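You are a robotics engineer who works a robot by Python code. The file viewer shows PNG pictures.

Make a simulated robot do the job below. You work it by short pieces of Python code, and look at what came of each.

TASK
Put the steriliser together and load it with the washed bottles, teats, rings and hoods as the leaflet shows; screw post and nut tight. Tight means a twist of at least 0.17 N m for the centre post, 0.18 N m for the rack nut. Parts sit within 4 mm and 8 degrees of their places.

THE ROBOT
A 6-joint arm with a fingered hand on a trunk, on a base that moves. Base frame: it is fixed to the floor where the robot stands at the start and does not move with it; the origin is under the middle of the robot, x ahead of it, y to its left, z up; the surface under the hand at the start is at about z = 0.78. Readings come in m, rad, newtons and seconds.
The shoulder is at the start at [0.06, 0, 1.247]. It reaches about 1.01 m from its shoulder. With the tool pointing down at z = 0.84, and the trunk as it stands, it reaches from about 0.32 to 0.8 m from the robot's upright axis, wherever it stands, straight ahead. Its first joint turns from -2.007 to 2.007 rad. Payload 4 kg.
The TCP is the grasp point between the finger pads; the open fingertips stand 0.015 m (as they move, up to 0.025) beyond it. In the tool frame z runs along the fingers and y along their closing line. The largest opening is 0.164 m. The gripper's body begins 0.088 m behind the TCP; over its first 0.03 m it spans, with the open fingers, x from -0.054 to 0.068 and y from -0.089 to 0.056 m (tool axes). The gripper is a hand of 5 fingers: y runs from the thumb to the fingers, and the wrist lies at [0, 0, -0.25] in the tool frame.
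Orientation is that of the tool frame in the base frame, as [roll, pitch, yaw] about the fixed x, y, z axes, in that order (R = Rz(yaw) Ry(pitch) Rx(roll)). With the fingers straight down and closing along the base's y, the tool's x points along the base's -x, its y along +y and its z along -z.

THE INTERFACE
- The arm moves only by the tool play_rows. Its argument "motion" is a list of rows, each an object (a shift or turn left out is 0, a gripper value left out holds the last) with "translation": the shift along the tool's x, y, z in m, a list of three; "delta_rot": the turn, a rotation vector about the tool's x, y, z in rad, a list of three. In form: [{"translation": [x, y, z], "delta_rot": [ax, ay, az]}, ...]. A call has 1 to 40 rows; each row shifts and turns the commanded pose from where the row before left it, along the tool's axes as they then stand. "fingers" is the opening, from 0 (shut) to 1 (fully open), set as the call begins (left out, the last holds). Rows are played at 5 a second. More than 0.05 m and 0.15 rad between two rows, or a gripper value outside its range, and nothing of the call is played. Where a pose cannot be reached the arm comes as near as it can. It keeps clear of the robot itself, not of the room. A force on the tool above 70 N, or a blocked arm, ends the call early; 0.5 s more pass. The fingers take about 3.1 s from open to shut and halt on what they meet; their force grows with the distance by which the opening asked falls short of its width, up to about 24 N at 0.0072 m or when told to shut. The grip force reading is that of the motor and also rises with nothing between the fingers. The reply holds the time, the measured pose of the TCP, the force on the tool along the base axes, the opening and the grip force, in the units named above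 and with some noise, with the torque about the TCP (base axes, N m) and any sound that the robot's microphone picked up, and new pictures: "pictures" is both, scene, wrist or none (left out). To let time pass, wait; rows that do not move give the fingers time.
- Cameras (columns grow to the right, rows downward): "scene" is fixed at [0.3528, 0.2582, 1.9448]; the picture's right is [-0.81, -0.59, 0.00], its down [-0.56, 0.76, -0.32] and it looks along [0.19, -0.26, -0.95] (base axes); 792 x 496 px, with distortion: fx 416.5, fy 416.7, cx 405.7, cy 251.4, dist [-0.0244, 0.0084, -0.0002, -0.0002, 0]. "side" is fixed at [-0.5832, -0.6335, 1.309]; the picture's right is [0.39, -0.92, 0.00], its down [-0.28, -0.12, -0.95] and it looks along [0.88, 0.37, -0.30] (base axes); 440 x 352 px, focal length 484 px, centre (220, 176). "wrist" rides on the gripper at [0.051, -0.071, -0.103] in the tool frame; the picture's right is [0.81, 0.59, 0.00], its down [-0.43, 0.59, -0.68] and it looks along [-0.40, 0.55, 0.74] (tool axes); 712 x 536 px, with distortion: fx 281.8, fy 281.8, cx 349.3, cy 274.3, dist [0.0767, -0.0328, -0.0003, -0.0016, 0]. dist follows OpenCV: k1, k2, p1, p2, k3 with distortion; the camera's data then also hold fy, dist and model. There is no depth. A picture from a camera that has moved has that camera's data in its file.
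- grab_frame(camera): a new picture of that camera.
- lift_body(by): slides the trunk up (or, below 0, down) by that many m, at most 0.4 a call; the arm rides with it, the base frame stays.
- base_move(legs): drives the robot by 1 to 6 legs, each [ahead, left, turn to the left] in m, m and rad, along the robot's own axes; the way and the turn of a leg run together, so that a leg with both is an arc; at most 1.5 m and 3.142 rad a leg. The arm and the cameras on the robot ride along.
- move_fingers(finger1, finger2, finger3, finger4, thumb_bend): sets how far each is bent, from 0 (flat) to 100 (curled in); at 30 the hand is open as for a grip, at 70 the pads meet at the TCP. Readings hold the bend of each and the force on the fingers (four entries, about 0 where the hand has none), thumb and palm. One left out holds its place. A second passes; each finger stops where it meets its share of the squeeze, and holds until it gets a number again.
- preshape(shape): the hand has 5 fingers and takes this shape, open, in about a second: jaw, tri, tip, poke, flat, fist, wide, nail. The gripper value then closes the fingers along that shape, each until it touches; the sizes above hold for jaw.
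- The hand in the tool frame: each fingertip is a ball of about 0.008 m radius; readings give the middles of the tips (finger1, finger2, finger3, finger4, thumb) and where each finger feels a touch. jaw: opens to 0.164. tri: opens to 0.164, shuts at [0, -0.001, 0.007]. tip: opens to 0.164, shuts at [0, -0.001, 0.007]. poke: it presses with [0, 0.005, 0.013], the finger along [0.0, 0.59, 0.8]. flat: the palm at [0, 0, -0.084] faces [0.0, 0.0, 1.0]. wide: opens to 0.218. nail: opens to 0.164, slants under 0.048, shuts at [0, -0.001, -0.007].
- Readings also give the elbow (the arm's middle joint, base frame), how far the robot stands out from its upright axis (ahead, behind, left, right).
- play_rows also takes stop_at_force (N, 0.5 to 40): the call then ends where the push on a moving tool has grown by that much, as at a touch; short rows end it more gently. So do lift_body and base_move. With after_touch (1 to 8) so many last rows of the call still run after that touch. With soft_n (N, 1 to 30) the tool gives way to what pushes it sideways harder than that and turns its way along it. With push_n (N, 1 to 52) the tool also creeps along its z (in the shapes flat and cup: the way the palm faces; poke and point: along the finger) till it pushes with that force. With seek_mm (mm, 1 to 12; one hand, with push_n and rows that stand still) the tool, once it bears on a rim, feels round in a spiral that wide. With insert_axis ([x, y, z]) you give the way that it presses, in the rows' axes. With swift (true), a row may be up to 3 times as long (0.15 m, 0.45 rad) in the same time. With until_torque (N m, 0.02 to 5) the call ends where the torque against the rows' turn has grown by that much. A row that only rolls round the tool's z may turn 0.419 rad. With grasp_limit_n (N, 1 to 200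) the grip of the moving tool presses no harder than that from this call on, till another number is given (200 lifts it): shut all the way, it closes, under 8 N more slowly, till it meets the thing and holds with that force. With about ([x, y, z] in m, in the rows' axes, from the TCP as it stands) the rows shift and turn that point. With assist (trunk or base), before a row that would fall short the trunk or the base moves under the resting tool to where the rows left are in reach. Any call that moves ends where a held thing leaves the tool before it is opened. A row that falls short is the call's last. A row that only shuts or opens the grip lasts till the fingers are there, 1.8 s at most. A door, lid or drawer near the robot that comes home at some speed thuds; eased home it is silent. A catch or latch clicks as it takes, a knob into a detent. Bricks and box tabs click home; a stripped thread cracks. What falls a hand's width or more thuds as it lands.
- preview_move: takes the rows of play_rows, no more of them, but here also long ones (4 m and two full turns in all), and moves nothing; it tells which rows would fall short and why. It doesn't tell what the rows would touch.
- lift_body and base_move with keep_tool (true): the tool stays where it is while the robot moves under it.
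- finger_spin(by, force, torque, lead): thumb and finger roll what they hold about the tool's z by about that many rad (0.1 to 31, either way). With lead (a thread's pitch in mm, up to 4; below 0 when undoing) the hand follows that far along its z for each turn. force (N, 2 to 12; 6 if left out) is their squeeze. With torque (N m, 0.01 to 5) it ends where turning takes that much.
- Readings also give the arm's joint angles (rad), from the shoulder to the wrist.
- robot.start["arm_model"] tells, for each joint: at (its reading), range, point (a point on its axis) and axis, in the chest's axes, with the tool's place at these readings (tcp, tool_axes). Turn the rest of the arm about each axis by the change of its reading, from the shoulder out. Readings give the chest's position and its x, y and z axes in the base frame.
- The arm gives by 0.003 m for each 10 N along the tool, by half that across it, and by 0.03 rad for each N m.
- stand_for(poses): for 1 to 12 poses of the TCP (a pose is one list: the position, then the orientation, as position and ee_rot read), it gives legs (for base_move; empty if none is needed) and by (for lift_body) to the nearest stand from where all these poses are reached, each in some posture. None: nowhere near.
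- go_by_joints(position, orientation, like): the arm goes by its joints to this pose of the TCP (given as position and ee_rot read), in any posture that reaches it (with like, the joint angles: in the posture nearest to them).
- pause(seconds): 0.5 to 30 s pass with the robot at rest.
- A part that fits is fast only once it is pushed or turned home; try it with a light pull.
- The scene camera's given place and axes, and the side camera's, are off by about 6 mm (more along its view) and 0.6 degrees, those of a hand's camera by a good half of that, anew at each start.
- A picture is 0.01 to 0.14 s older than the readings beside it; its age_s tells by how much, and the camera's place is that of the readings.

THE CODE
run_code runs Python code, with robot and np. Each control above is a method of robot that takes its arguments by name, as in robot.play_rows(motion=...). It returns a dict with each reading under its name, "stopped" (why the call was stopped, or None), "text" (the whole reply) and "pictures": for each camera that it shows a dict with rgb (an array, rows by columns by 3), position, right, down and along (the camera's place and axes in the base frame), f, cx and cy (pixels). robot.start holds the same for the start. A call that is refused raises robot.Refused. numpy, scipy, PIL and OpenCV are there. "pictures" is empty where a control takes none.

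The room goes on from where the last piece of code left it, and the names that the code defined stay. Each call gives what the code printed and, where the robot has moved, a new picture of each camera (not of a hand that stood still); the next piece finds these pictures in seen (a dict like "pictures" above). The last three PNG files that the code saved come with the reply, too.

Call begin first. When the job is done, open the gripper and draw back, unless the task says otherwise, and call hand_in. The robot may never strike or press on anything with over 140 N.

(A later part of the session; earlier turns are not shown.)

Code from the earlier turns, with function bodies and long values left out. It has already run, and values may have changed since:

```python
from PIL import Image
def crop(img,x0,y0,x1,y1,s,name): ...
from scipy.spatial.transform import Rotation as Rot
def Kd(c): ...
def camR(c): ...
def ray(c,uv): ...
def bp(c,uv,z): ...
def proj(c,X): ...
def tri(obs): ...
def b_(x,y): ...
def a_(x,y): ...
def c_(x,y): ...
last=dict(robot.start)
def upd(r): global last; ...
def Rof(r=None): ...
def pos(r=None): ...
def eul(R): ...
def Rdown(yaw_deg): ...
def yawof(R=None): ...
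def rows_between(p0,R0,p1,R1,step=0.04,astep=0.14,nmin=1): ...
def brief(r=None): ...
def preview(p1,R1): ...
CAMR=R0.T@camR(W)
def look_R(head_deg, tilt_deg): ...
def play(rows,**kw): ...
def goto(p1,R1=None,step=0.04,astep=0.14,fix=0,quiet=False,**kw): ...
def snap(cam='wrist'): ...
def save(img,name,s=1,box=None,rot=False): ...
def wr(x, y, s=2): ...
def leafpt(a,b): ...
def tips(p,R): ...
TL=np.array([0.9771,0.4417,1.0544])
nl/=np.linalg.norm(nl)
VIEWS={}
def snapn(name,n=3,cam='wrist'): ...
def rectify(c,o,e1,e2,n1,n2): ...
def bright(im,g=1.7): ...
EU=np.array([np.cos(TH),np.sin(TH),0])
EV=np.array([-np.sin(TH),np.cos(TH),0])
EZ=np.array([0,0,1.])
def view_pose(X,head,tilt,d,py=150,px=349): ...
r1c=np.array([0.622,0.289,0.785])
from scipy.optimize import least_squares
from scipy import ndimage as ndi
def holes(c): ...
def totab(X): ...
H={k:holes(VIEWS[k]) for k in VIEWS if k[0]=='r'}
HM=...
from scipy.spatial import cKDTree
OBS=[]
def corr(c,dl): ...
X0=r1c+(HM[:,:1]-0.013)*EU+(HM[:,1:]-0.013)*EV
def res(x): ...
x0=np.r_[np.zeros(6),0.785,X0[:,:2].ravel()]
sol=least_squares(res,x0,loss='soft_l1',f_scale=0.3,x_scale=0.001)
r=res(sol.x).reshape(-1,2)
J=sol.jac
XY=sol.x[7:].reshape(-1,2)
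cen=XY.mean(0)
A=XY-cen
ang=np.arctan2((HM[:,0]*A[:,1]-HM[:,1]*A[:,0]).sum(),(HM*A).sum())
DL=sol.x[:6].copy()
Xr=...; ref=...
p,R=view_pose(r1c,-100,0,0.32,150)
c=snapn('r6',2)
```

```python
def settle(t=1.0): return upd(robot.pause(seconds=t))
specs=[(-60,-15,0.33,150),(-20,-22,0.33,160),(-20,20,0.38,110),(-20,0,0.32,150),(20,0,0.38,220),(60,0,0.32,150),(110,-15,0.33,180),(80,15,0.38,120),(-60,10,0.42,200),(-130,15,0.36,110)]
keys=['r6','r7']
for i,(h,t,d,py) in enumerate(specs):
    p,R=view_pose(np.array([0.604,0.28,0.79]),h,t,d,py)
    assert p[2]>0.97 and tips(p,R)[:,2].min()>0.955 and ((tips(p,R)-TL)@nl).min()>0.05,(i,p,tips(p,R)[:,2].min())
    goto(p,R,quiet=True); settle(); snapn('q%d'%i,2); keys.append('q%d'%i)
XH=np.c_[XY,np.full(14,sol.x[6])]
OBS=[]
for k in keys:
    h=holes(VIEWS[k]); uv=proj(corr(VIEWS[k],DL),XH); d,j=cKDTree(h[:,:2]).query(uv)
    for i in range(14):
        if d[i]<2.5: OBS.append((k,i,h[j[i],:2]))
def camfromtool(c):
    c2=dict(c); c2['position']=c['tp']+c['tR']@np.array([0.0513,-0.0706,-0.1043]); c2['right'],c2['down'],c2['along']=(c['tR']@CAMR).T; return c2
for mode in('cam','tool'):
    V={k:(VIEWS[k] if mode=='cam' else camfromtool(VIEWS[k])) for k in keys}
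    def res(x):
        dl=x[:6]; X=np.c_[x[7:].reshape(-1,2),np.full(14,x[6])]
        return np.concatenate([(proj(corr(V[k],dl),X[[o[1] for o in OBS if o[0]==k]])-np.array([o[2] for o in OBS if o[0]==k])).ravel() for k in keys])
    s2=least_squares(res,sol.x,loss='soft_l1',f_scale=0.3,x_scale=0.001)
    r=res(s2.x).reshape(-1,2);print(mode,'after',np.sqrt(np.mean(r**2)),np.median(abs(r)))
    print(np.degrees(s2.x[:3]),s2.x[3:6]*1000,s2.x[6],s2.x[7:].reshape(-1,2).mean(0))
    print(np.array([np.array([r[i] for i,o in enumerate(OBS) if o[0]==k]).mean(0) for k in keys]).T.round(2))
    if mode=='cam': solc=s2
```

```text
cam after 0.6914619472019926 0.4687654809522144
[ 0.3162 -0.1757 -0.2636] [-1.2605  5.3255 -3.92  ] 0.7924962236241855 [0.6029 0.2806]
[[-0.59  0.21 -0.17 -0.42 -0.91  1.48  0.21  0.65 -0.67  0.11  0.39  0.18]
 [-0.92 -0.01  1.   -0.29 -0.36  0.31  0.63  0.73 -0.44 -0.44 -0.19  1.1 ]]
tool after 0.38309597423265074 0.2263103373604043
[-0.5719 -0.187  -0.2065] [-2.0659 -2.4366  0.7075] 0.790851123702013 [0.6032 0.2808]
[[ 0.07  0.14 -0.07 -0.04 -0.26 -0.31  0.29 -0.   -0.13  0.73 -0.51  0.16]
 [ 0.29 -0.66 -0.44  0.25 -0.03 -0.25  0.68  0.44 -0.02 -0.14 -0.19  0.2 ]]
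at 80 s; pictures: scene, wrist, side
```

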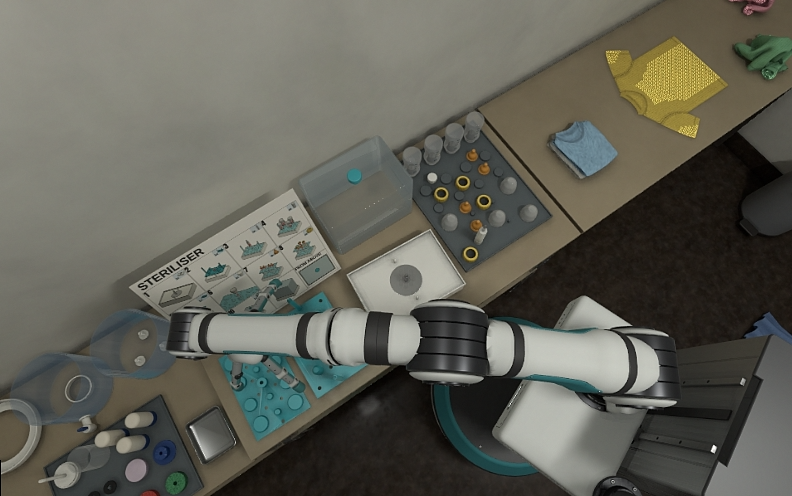

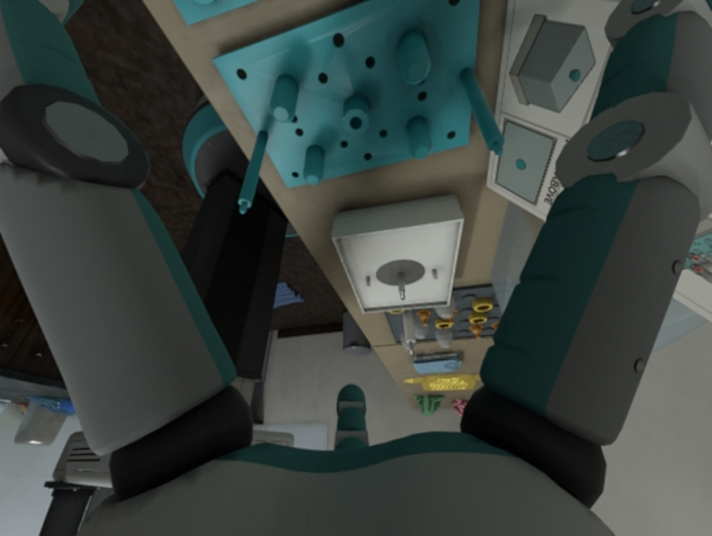

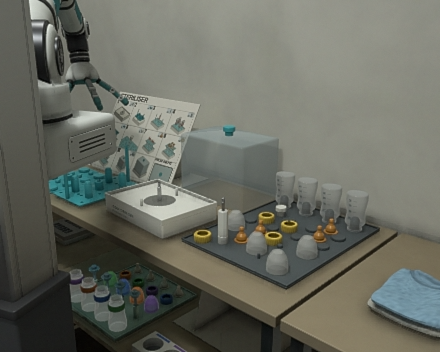

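```python
goto([0.45,0.05,1.05],Rdown(-110))
def still(n=1): return [{'translation':[0,0,0]}]*n
def fingers(v,**kw):
    r=upd(robot.play_rows(motion=still(1),fingers=float(np.clip(v,0,1)),**kw)); return r
FV=[]
for sh,ops in [('jaw',[0.4,0.2]),('tri',[0.4,0.2]),('tip',[0.4,0.2]),('nail',[0.4,0.2])]:
    upd(robot.preshape(shape=sh)); print(sh,last['opening'],last['fingertips'],last['bend'])
    for o in ops:
        fingers(o); settle(); c=snapn('f',1); c['tips']=np.array(last['fingertips']); c['sh']=sh; FV.append(c)
        print(' ',o,last['opening'],last['fingertips'],last['bend'])
ims=[c['rgb'][60:440,130:580] for c in FV]
save(bright(np.vstack([np.hstack(ims[:4]),np.hstack(ims[4:])]),1.3),'a.png',1)
```

```text
t 82.7 p [0.4471 0.0505 1.0501] yaw -110.4 z [-0.001  0.002 -1.   ] F [0.5, 0.4, -0.8] T [0.01, 0.03, 0.0] open 0.2179 ff [0.0, 0.0, 0.1, 0.0, 0.0, 0.0] q [-0.122, 0.18, 0.0, 2.269, 0.007, 0.693, 0.473]  
jaw 0.1638 [[0.0868, -0.0272, 0.0064], [0.0536, 0.0744, 0.0057], [-0.0545, 0.0743, 0.0063], [-0.0873, -0.0285, 0.0062], [0.0002, -0.0894, 0.0066]] [29.0, 29.0, 29.0, 29.0, 2.0]
  0.4 0.0649 [[0.0395, -0.0122, 0.0062], [0.0237, 0.0333, 0.0072], [-0.0241, 0.0325, 0.0074], [-0.0393, -0.0131, 0.0073], [0.0002, -0.0401, 0.0068]] [54.0, 54.0, 54.0, 54.0, 54.0]
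  0.2 0.032 [[0.0228, -0.0072, 0.007], [0.0139, 0.0196, 0.0063], [-0.0142, 0.0206, 0.0073], [-0.0232, -0.0067, 0.0075], [0.001, -0.0244, 0.0073]] [62.0, 62.0, 62.0, 62.0, 62.0]
tri 0.1542 [[0.1049, -0.0336, -0.0046], [0.0515, 0.0705, 0.007], [-0.0511, 0.0703, 0.0067], [-0.1063, -0.0338, -0.0048], [-0.0004, -0.0888, 0.0075]] [13.0, 31.0, 31.0, 12.0, 32.0]
  0.4 0.065 [[0.1125, -0.0363, -0.0113], [0.0241, 0.0328, 0.0068], [-0.0245, 0.033, 0.007], [-0.1115, -0.0366, -0.011], [-0.0008, -0.0405, 0.0069]] [0.0, 54.0, 54.0, 0.0, 54.0]
  0.2 0.033 [[0.109, -0.0345, -0.007], [0.0137, 0.019, 0.007], [-0.0142, 0.0205, 0.0069], [-0.1128, -0.037, -0.0102], [0.0005, -0.0247, 0.0065]] [8.0, 62.0, 62.0, 0.0, 62.0]
tip 0.153 [[0.109, -0.0345, -0.007], [0.0516, 0.0711, 0.0079], [-0.0508, 0.0714, 0.0077], [-0.1128, -0.037, -0.0102], [-0.0007, -0.0879, 0.007]] [8.0, 31.0, 31.0, 0.0, 33.0]
  0.4 0.0656 [[0.109, -0.0345, -0.007], [0.0236, 0.033, 0.0072], [-0.0238, 0.0329, 0.0068], [-0.1108, -0.036, -0.0088], [0.0004, -0.0415, 0.0066]] [8.0, 54.0, 54.0, 0.0, 54.0]
  0.2 0.0331 [[0.1125, -0.0372, -0.0105], [0.0148, 0.0194, 0.0062], [-0.0137, 0.0196, 0.0064], [-0.1118, -0.0358, -0.0116], [-0.0003, -0.0236, 0.0069]] [0.0, 62.0, 62.0, 0.0, 62.0]
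nail 0.1565 [[0.1125, -0.0372, -0.0105], [0.052, 0.0716, 0.0089], [-0.0509, 0.0694, 0.0071], [-0.1118, -0.0358, -0.0116], [0.0003, -0.088, 0.0073]] [0.0, 31.0, 31.0, 0.0, 32.0]
  0.4 0.0653 [[0.1127, -0.0374, -0.0114], [0.0244, 0.0335, 0.0031], [-0.0244, 0.033, 0.0031], [-0.1132, -0.0373, -0.0114], [0.0, -0.0404, 0.003]] [0.0, 55.0, 55.0, 0.0, 50.0]
  0.2 0.0328 [[0.1131, -0.0354, -0.0109], [0.014, 0.0199, -0.0065], [-0.014, 0.0195, -0.0083], [-0.1131, -0.037, -0.0104], [0.0004, -0.0255, -0.0077]] [0.0, 68.0, 68.0, 0.0, 56.0]
at 111 s; pictures: scene, wrist, side, a.png
```

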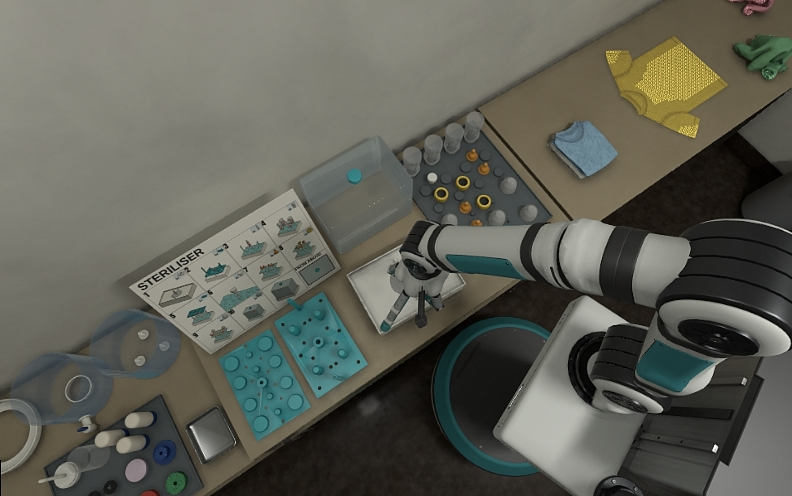

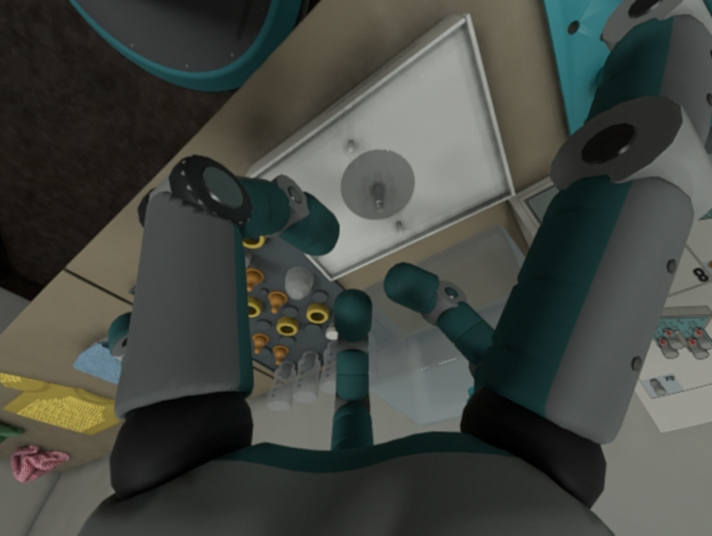

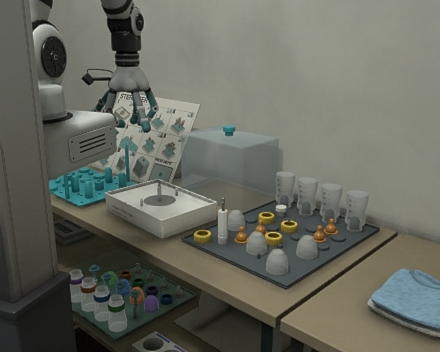

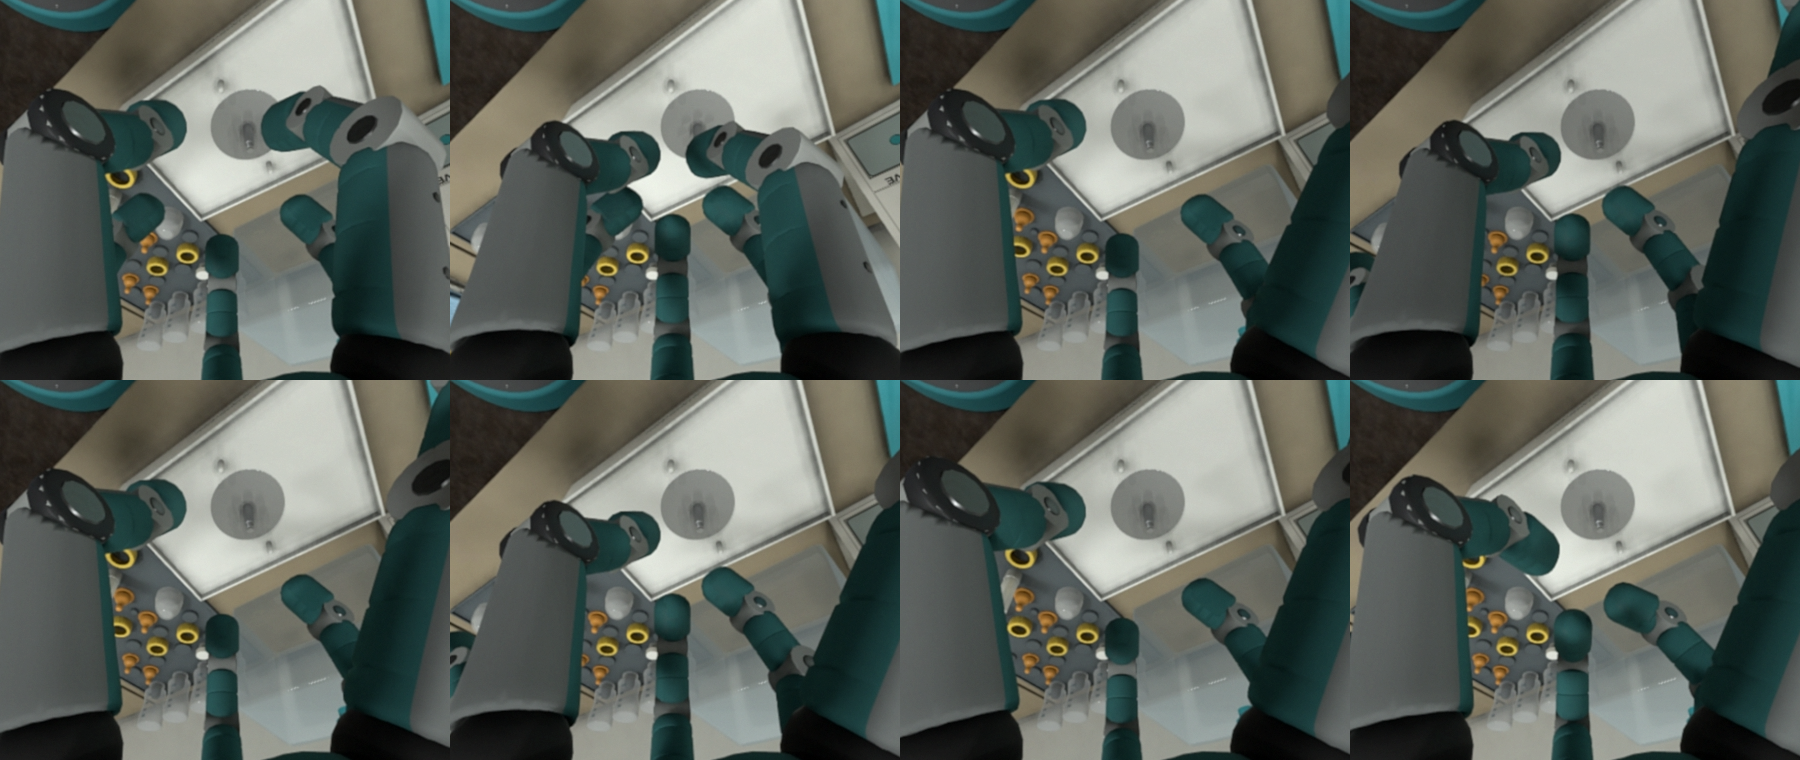

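```python
OBk={k:([o[1] for o in OBS if o[0]==k],np.array([o[2] for o in OBS if o[0]==k])) for k in keys}
CAMP0=np.array([0.051,-0.071,-0.103])
def mkcam(c,tp,tR,cp,cR):
    c2=dict(c); c2['position']=tp+tR@cp; c2['right'],c2['down'],c2['along']=(tR@cR).T; return c2
def res(x,full=True):
    cR=CAMR@Rot.from_rotvec(x[:3]).as_matrix(); cp=CAMP0+x[3:6]
    X=np.c_[x[7:35].reshape(-1,2),np.full(14,x[6])]; pv=x[35:].reshape(-1,6); out=[]
    for i,k in enumerate(keys):
        c=VIEWS[k]; cc=mkcam(c,c['tp']+pv[i,:3],Rot.from_rotvec(pv[i,3:]).as_matrix()@c['tR'],cp,cR)
        out.append((proj(cc,X[OBk[k][0]])-OBk[k][1]).ravel()/0.12)
    if full: out+= [pv[:,:3].ravel()/0.0004,pv[:,3:].ravel()/0.0008]
    return np.concatenate(out)
x0=np.r_[np.zeros(6),s2.x[6:],np.zeros(6*len(keys))]
s3=least_squares(res,x0,loss='soft_l1',f_scale=1.5,x_scale=0.001)
print(np.degrees(s3.x[:3]),(CAMP0+s3.x[3:6])*1000,s3.x[6],s3.x[7:35].reshape(-1,2).mean(0))
print('px',np.median(abs(res(s3.x,False)))*0.12*1.48); pv=s3.x[35:].reshape(-1,6);print(pv.std(0)*1000)
J=s3.jac;print(np.sqrt(np.diag(np.linalg.inv(J.T@J)))[:7]*1000)
CR=CAMR@Rot.from_rotvec(s3.x[:3]).as_matrix(); CP=CAMP0+s3.x[3:6]
def fix(c): return mkcam(c,c['tp'],c['tR'],CP,CR)
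def toolcam(c): return mkcam(c,np.zeros(3),np.eye(3),CP,CR)
from PIL import ImageDraw
class Ov:
    def __init__(s,c,box,k,g=1.3):
        s.c=c;s.box=[int(v) for v in box];s.k=k
        x0,y0,x1,y1=s.box
        s.im=Image.fromarray(bright(c.get('rgbf',c['rgb']),g)).crop((x0,y0,x1,y1)).resize((int((x1-x0)*k),int((y1-y0)*k)),Image.BICUBIC); s.d=ImageDraw.Draw(s.im)
    def px(s,uv): return (np.array(uv)-s.box[:2]+.5)*s.k-.5
    def uv(s,x,y): return (np.array([x,y])+.5)/s.k-.5+s.box[:2]
    def line(s,X,col='red'): s.d.line([tuple(q) for q in s.px(proj(s.c,np.array(X)))],fill=col,width=1)
    def dots(s,X,col='red'):
        for q in s.px(proj(s.c,np.array(X).reshape(-1,3))): s.d.rectangle([q[0]-.7,q[1]-.7,q[0]+.7,q[1]+.7],fill=col)
    def circ(s,C,r,col='red',n=(0,0,1),N=40):
        n=np.array(n,float);n/=np.linalg.norm(n);a=np.cross(n,[1,0,0.01]);a/=np.linalg.norm(a);b=np.cross(n,a)
        t=np.linspace(0,2*np.pi,N,endpoint=False)[:,None]; s.dots(np.array(C)+r*(np.cos(t)*a+np.sin(t)*b),col)
    def save(s,n): s.im.save(n)
o1=[]
for c in (FV[1],FV[5]):
    tc=toolcam(c); o=Ov(tc,(270,170,450,340),4.5,1.8)
    for j,a in enumerate([-18,54,126,198,270]):
        if np.hypot(*c['tips'][j,:2])>0.05: continue
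        t=np.array([0.0243*np.cos(np.radians(a)),0.0243*np.sin(np.radians(a)),0.007])
        o.circ(t,0.008,'red',t-CP)
    o1.append(np.array(o.im))
save(np.hstack(o1),'a.png')
```

```text
[-0.5788 -0.3152 -0.3092] [  50.9619  -72.0908 -101.3596] 0.7909013757304832 [0.6032 0.2806]
px 0.08345397541351787
[0.3694 0.2261 0.4213 0.3045 0.3802 0.6831]
[0.8006 1.9266 2.0714 0.4409 0.4717 1.13   0.6313]
at 111 s; pictures: a.png
```

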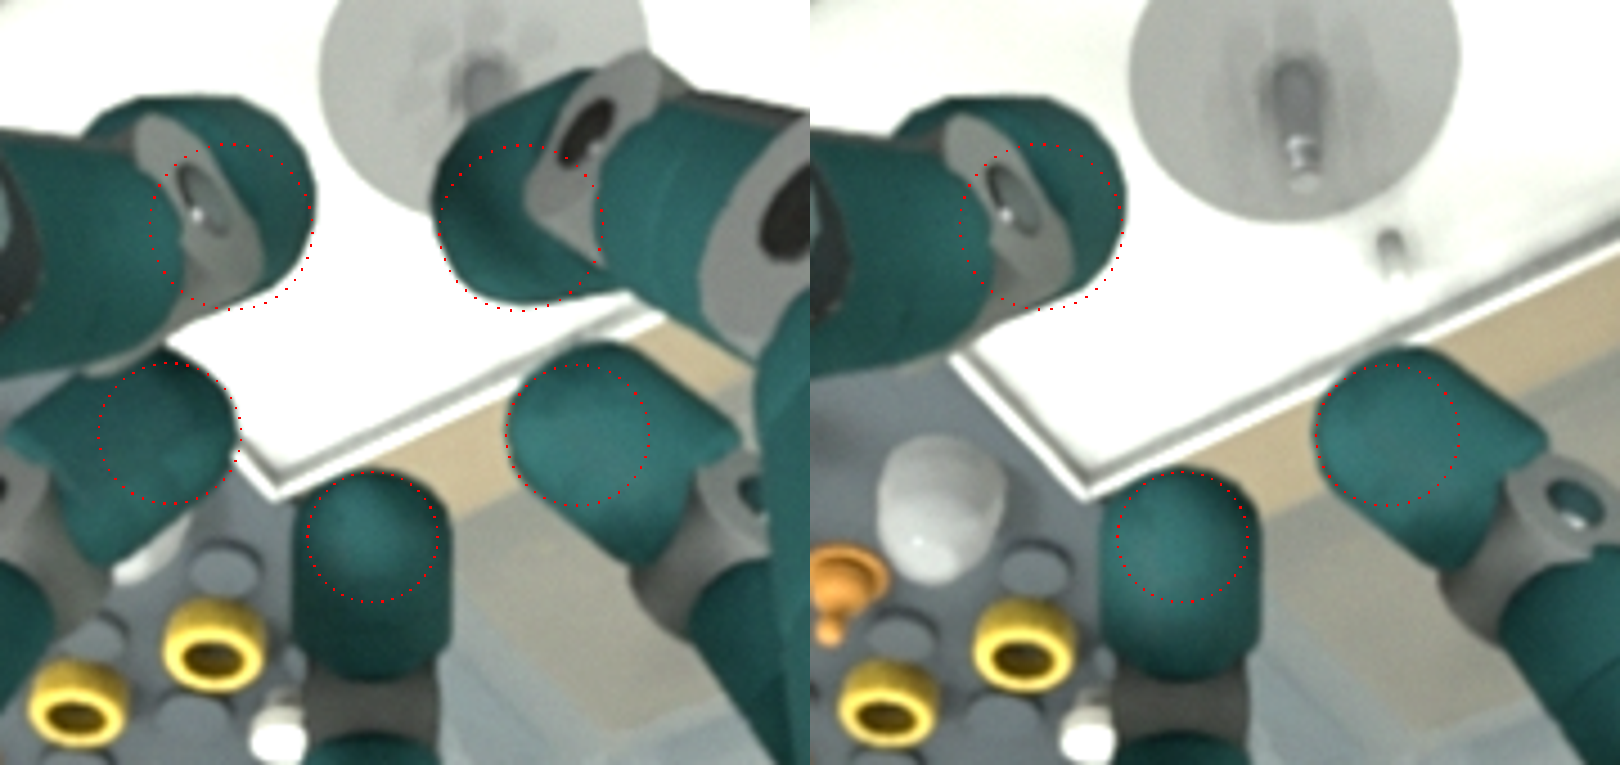

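```python
V={k:fix(VIEWS[k]) for k in keys}
def look(name,n=2,t=1.0):
    if t: settle(t)
    c=fix(snapn(name,n)); c['tips']=np.array(last['fingertips']); V[name]=c; return c
upd(robot.preshape(shape='wide'))
bc=np.array([0.513,0.012,0.84])
for i,(h,t,d,py) in enumerate([(-20,0,0.25,150),(-110,0,0.25,150),(-150,-15,0.26,150),(70,0,0.25,150),(25,-15,0.27,160)]):
    p,R=view_pose(bc,h,t,d,py)
    tp=tips(p,R); print(p,tp[:,2].min(),totab(tp)[:,0].max())
    assert tp[:,2].min()>0.93 and totab(tp)[:,0].max()<0.63
    goto(p,R,quiet=True); look('b%d'%i)
ims=[V['b%d'%i]['rgb'][0:380,130:580] for i in range(5)]
save(np.vstack([np.hstack(ims[:3]),np.hstack(ims[3:]+[ims[0]*0])]),'a.png',1.3)
```

```text
[0.5197 0.0098 0.9737] 0.9819376189827682 0.6024440218777809
[0.5108 0.0053 0.9737] 0.9846376189827682 0.591888003602273
[ 0.4778 -0.0086  0.9773] 0.9585593647511731 0.5645870769457444
[0.5152 0.0187 0.9737] 0.9846376189827682 0.5910035207627388
[0.5419 0.0258 0.9867] 0.9678852391513949 0.6071620836150325
at 127 s; pictures: scene, wrist, side, a.png
```

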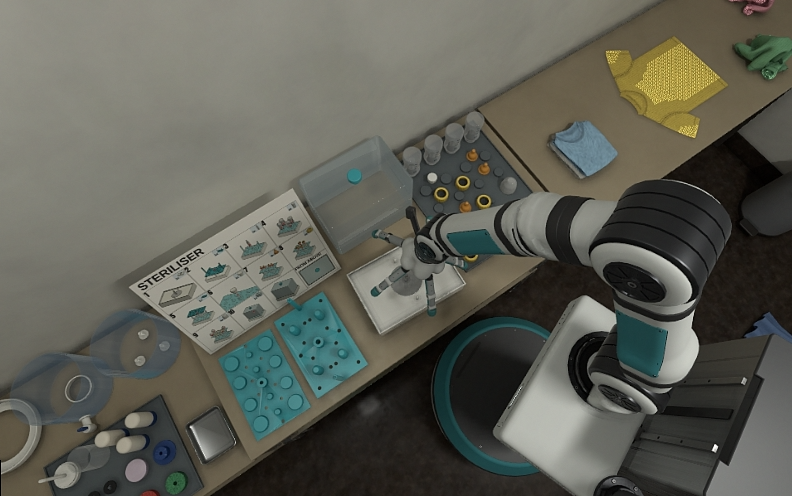

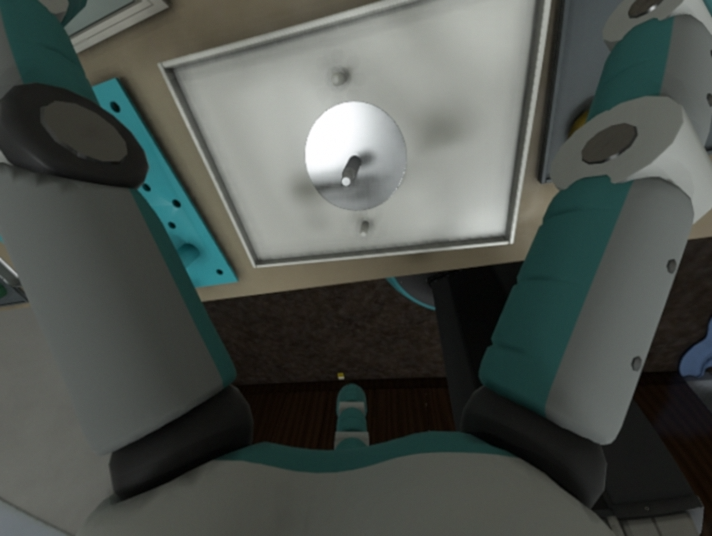

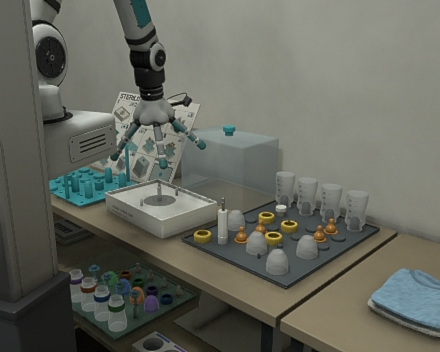

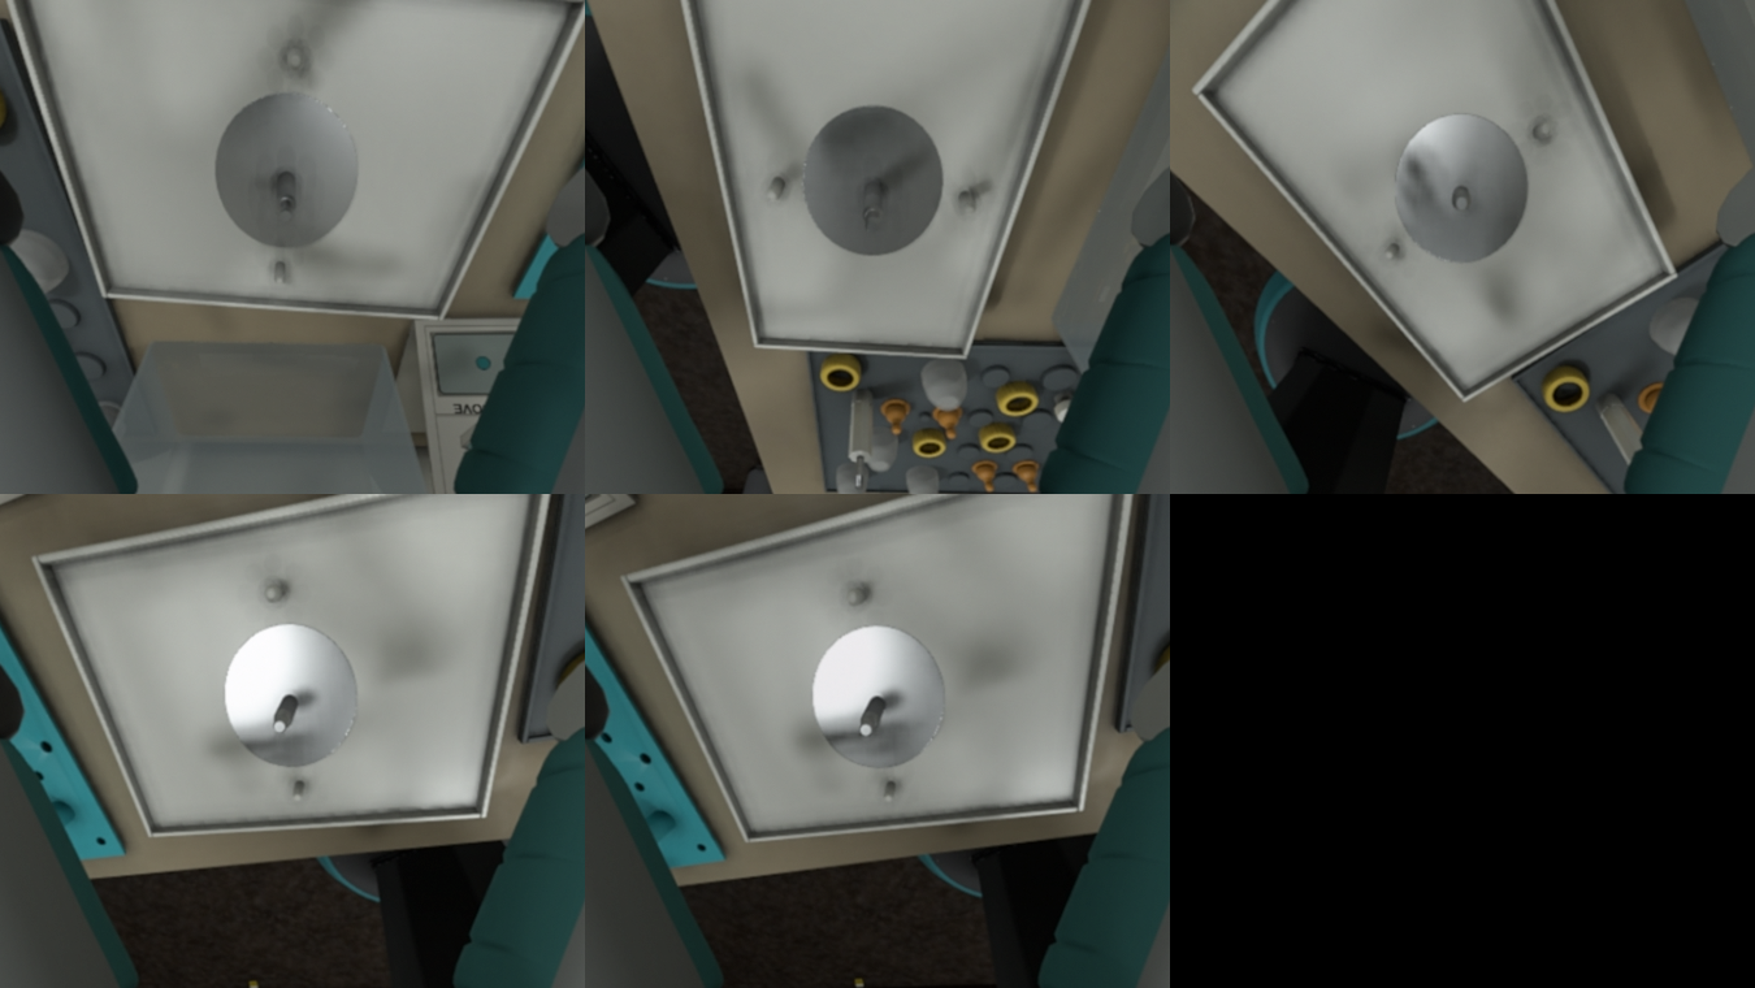

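```python
brief(); print(last['text'][:300])
def azim(p):
    x,y,h=last['robot x, y, heading']; sh=np.array([x+0.06*np.cos(h),y+0.06*np.sin(h)])
    return np.degrees(np.arctan2(p[1]-sh[1],p[0]-sh[0]))
def twist(R):
    # split R = swing * Rdown(yaw)
    z=R[:,2]; ax=np.cross([0,0,-1.],z); s=np.linalg.norm(ax)
    sw=ax/s*np.arctan2(s,-z[2]) if s>1e-9 else np.zeros(3)
    return yawof(Rot.from_rotvec(-sw).as_matrix()@R),sw
def unwrap_yaw(y,p):
    mid=azim(p)-90; return mid+(y-mid+180)%360-180
def rows_between(p0,R0,p1,R1,step=0.04,astep=0.14,nmin=1):
    y0,s0=twist(R0);y1,s1=twist(R1); y0=unwrap_yaw(y0,p0);y1=unwrap_yaw(y1,p1)
    assert abs(y1-(azim(p1)-90))<171,('yaw out of range',y1,azim(p1))
    ang=np.hypot(np.radians(y1-y0),np.linalg.norm(s1-s0))
    n=int(max(nmin,np.ceil(np.linalg.norm(p1-p0)/step),np.ceil(ang/astep)))
    rows=[];R=R0
    for i in range(1,n+1):
        a=i/n; Rn=Rot.from_rotvec(s0+(s1-s0)*a).as_matrix()@Rdown(y0+(y1-y0)*a)
        rows.append({'translation':(R.T@(p1-p0)/n).tolist(),'delta_rot':Rot.from_matrix(R.T@Rn).as_rotvec().tolist()}); R=Rn
    return rows
for i,(h,t,d,py) in [(5,(70,0,0.25,150)),(6,(25,-15,0.27,160))]:
    p,R=view_pose(bc,h,t,d,py); goto(p,R); look('b%d'%i)
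def gray(c):
    return c.get('rgbf',c['rgb'].astype(np.float32)).mean(2)
def samp(im,uv): return ndi.map_coordinates(im,[uv[...,1],uv[...,0]],order=1,mode='nearest')
def edgepts(c,X,Nrm,w=3.0,chan=None,sign=0,thr=2.0):
    # X: 3d points on an edge, Nrm: 3d outward normals; returns image edge points and normals
    im=gray(c) if chan is None else chan(c.get('rgbf',c['rgb'].astype(np.float32)))
    uv=proj(c,X); Tn=np.cross(Nrm,EZ); t=proj(c,X+Tn*1e-3)-uv; t/=np.linalg.norm(t,axis=1,keepdims=True)
    n=np.c_[t[:,1],-t[:,0]]; n*=np.sign(((proj(c,X+Nrm*1e-3)-uv)*n).sum(1))[:,None]
    s=np.arange(-w-1,w+1.01,0.25); pr=samp(im,uv[:,None]+s[None,:,None]*n[:,None])
    g=ndi.gaussian_filter1d(pr,2.5,axis=1,order=1)*4
    g=abs(g) if sign==0 else g*sign
    j=np.argmax(g[:,4:-4],1)+4; i=np.arange(len(j)); a,b,d=g[i,j-1],g[i,j],g[i,j+1]
    off=s[j]+0.25*np.clip(0.5*(a-d)/np.minimum(a-2*b+d,-1e-6),-1,1)
    ok=(b>thr)&(j>4)&(j<len(s)-5)&(uv[:,0]>3)&(uv[:,0]<im.shape[1]-3)&(uv[:,1]>3)&(uv[:,1]<im.shape[0]-3)
    return uv+n*off[:,None],n,ok
def fitcirc(cs,C,r,fixz=False,fixr=False,ws=(4,2,1.5),N=48,arc=None,**kw):
    t=np.linspace(0,2*np.pi,N,endpoint=False); D=np.c_[np.cos(t),np.sin(t),0*t]
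    x=np.r_[C,r].astype(float); free=[0,1]+([] if fixz else[2])+([] if fixr else[3])
    for w in ws:
        E=[]
        for c in cs:
            p,n,ok=edgepts(c,x[:3]+x[3]*D,D,w,**kw)
            if arc is not None:
                h=x[:3]-c['position'];h[2]=0;h/=np.linalg.norm(h); ok&=(D@h>=arc[0])&(D@h<=arc[1])
            E.append((p[ok],n[ok],D[ok]))
        def f(y):
            z=x.copy();z[free]=y
            return np.concatenate([((proj(c,z[:3]+z[3]*d)-p)*n).sum(1) for c,(p,n,d) in zip(cs,E) if len(p)])
        s=least_squares(f,x[free],loss='cauchy',f_scale=0.4,x_scale=0.001); x[free]=s.x
    return x,round(float(np.median(abs(s.fun))),2),len(s.fun)
def m_(x,y,i): return (130+(x-585*(i%3))/1.3,(y-494*(i//3))/1.3)
print(tri([(V['b0'],m_(287,170,0)),(V['b1'],m_(873,180,1)),(V['b2'],m_(1461,188,2)),(V['b3'],m_(291,696,3))]))
bs=[V['b%d'%i] for i in range(7)]
C0=tri([(V['b0'],m_(287,170,0)),(V['b1'],m_(873,180,1)),(V['b2'],m_(1461,188,2)),(V['b3'],m_(291,696,3))])[0]
x,e,n=fitcirc(bs,C0,0.045,ws=(6,4,2,1.5)); print(x,e,n)
for c in bs: print(fitcirc([c],x[:3],x[3],fixz=True))
print('stud top',tri([(V['b0'],m_(287,204,0)),(V['b1'],m_(871,222,1)),(V['b2'],m_(1461,202,2)),(V['b3'],m_(279,727,3))]))
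print('pin near',tri([(V['b0'],m_(293,58,0)),(V['b1'],m_(774,192,1)),(V['b2'],m_(1391,253,2)),(V['b3'],m_(297,795,3))]))
print('pin far',tri([(V['b0'],m_(280,278,0)),(V['b1'],m_(969,205,1)),(V['b2'],m_(1545,132,2)),(V['b3'],m_(271,594,3))]))
print('far right',tri([(V['b0'],m_(104,297,0)),(V['b1'],m_(967,358,1)),(V['b2'],m_(1676,273,2))]))
print('near right',tri([(V['b1'],m_(754,347,1)),(V['b2'],m_(1464,401,2)),(V['b3'],m_(486,817,3))]))
print('near left',tri([(V['b2'],m_(1193,91,2)),(V['b3'],m_(149,835,3))]))
print('far left',tri([(V['b0'],m_(443,319,0)),(V['b3'],m_(32,557,3))]))
```

```text
t 126.6 p [ 0.4959 -0.0007  0.9758] yaw 90.4 z [ 0.178  0.031 -0.984] F [-0.2, -1.0, -0.1] T [0.0, 0.02, 0.04] open 0.2167 ff [0.1, 0.0, 0.0, 0.0, 0.0, 0.0] q [0.021, 0.375, 0.0, 2.278, 0.115, 0.311, 3.005]  
time: 126.6
position: [0.4959, -0.0007, 0.9758]
ee_rot: [-2.962, 0.029, -1.559]
wrist_force: [-0.2, -1.0, -0.1]
mean force: [-0.18, -0.13, 0.02]
wrist_torque: [0.0, 0.02, 0.04]
opening: 0.2167
finger_force: 0.1
shape: wide
bend: [0.0, 0.0, 0.0, 0.0, 0.0]
finger forces: [0.1, 0.0, 0.0, 0.0, 0.0, 0.0]
t 134.1 p [0.5147 0.0196 0.9731] yaw 16.0 z [-0.     0.001 -1.   ] F [0.3, -0.1, -0.5] T [0.03, 0.0, 0.01] open 0.2167 ff [0.0, 0.0, 0.0, 0.0, 0.0, 0.1] q [-0.042, 0.482, 0.0, 2.077, 0.0, 0.583, -1.812]  
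t 136.7 p [0.5421 0.0266 0.9874] yaw -28.5 z [-0.236 -0.112 -0.965] F [-0.5, 0.1, -0.6] T [0.0, 0.02, -0.02] open 0.2167 ff [0.1, 0.0, 0.1, 0.0, 0.0, 0.0] q [-0.098, 0.644, 0.0, 1.77, -0.106, 0.979, -0.892]  
(array([0.5131, 0.0101, 0.8071]), [array([0.9, 1.1]), array([ 0.8, -1.5]), array([0. , 2.9]), array([ 0. , -0.1])])
[0.5123 0.0096 0.8265 0.0446] 0.5 308
(array([0.5122, 0.009 , 0.8265, 0.0448]), 0.2, 45)
(array([0.5117, 0.0094, 0.8265, 0.0445]), 0.13, 47)
(array([0.5126, 0.0101, 0.8265, 0.0445]), 0.25, 46)
(array([0.5123, 0.0095, 0.8265, 0.0447]), 0.37, 46)
(array([0.5122, 0.0091, 0.8265, 0.0448]), 0.19, 45)
(array([0.5126, 0.0093, 0.8265, 0.0442]), 0.21, 48)
(array([0.5137, 0.01  , 0.8265, 0.0446]), 0.21, 48)
stud top (array([0.511 , 0.0104, 0.8727]), [array([0.3, 2.6]), array([-0.5, -1.7]), array([-1.3,  1.6]), array([ 1.3, -0.7])])
pin near (array([0.4575, 0.0335, 0.8425]), [array([2.3, 0.9]), array([0. , 0.1]), array([-0.1,  1.2]), array([ 0.7, -0.6])])
pin far (array([ 0.5668, -0.0145,  0.8433]), [array([ 0.2, -0.5]), array([0.5, 1. ]), array([-0.5, -1.1]), array([0.5, 0.1])])
far right (array([ 0.5436, -0.148 ,  0.8375]), [array([1.3, 0.2]), array([-0.1, -0.5]), array([0.8, 1.7])])
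near right (array([ 0.3727, -0.0752,  0.8352]), [array([ 0.5, -0.5]), array([0.1, 1. ]), array([-0.6,  0.1])])
near left (array([0.4813, 0.1709, 0.8327]), [array([-0. , -0.7]), array([0.4, 0.3])])
far left (array([0.6521, 0.0948, 0.8342]), [array([-0.2, -0.1]), array([-0.4, -0. ])])
at 138 s; pictures: scene, wrist, side
```

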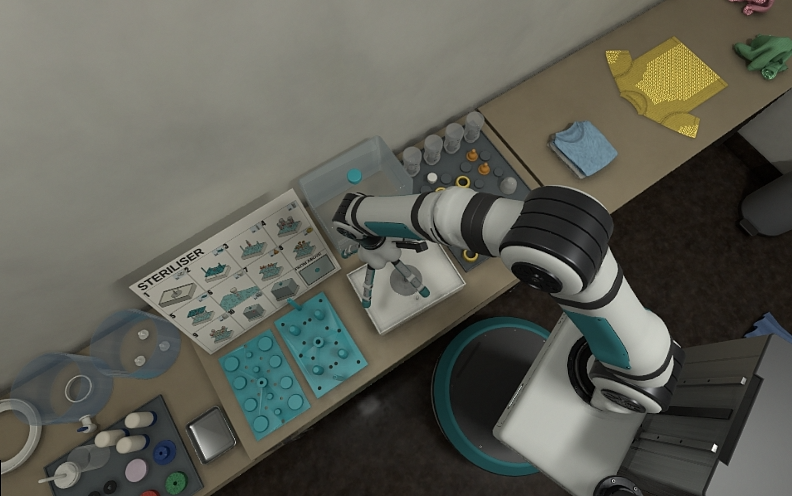

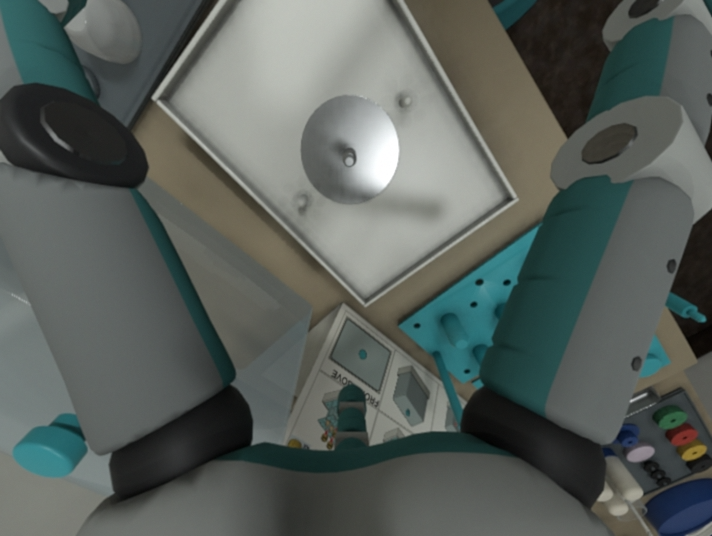

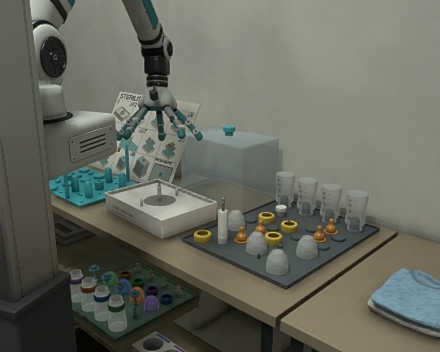

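```python
BC=np.array([0.5124,0.0096,0.8265]); BA=-23.8
XY=s3.x[7:35].reshape(-1,2);cen=XY.mean(0);A=XY-cen
ang=np.arctan2((HM[:,0]*A[:,1]-HM[:,1]*A[:,0]).sum(),(HM*A).sum());print(cen,np.degrees(ang))
HM=A@np.array([[np.cos(ang),-np.sin(ang)],[np.sin(ang),np.cos(ang)]]);print((HM*1000).round(1).tolist())
R1C=np.r_[cen,s3.x[6]];R1A=np.degrees(ang)
def fr(C,a):
    a=np.radians(a); M=np.array([[np.cos(a),-np.sin(a),0],[np.sin(a),np.cos(a),0],[0,0,1]])
    return lambda *p: np.array(C)+M@np.array(p,float)
r1=fr(R1C,R1A)
def sideview(c,C,w=0.03,z0=-0.02,z1=0.08,k=6,g=1.5):
    # picture on the upright plane through C that faces the camera; k px per mm
    h=np.array(C)-c['position'];h[2]=0;h/=np.linalg.norm(h); e=np.array([h[1],-h[0],0])
    im=Image.fromarray(bright(rectify(c,np.array(C)-e*w+EZ*z1,e*2*w,-EZ*(z1-z0),int(2*w*1000*k),int((z1-z0)*1000*k)),g))
    d=ImageDraw.Draw(im)
    for z in np.arange(np.ceil((C[2]+z0)*100)/100,C[2]+z1,0.01):
        y=(C[2]+z1-z)*1000*k; d.line([(0,y),(10,y)],fill='red'); d.text((12,y-5),'%.2f'%z,fill='red'); d.line([(w*1000*k-2,y),(w*1000*k+2,y)],fill='red')
    for x in np.arange(-int(w*100),int(w*100)+1)*0.01:
        xx=(x+w)*1000*k; d.line([(xx,0),(xx,10)],fill='red')
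    return np.array(im)
def topview(c,C,w=0.03,k=6,g=1.5,ang=0,h=None,grid=True):
    h=h or w; f=fr(C,ang); o=f(h,w,0)
    im=Image.fromarray(bright(rectify(c,o,f(h,-w,0)-o,f(-h,w,0)-o,int(2*w*1000*k),int(2*h*1000*k)),g))
    d=ImageDraw.Draw(im)
    if grid:
      for x in np.arange(-int(w*100),int(w*100)+1)*0.01:
        for y in np.arange(-int(h*100),int(h*100)+1)*0.01:
            xx=(x+w)*1000*k-.5;yy=(y+h)*1000*k-.5; s=3 if abs(x)+abs(y)<1e-6 else 0.6
            d.line([(xx-s,yy),(xx+s,yy)],fill='red'); d.line([(xx,yy-s),(xx,yy+s)],fill='red')
    return np.array(im)
ks=['q2','q4','q7','q8','q9','r6']
save(np.vstack([np.hstack([sideview(V[k],R1C,0.03,-0.02,0.06,5) for k in ks]),np.hstack([topview(V[k],R1C+EZ*0.03,0.03,5) for k in ks])]),'a.png')
save(np.hstack([sideview(V[k],r1(s*0.111,0,0),0.02,-0.02,0.16,5) for k,s in [('q2',1),('q4',1),('q7',1),('q9',1),('q7',-1),('q9',-1),('r6',-1),('r7',-1)]]),'b.png')
```

```text
[0.6032 0.2806] -20.31835094684081
[[99.2, 59.6], [99.2, -59.5], [-99.3, 59.6], [-99.3, -59.6], [-0.0, 59.6], [0.0, -59.6], [23.9, 35.7], [23.8, -35.8], [-23.8, 35.7], [-23.8, -35.7], [69.5, 7.9], [69.5, -7.9], [-69.5, 7.9], [-69.5, -7.9]]
at 138 s; pictures: a.png, b.png
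```

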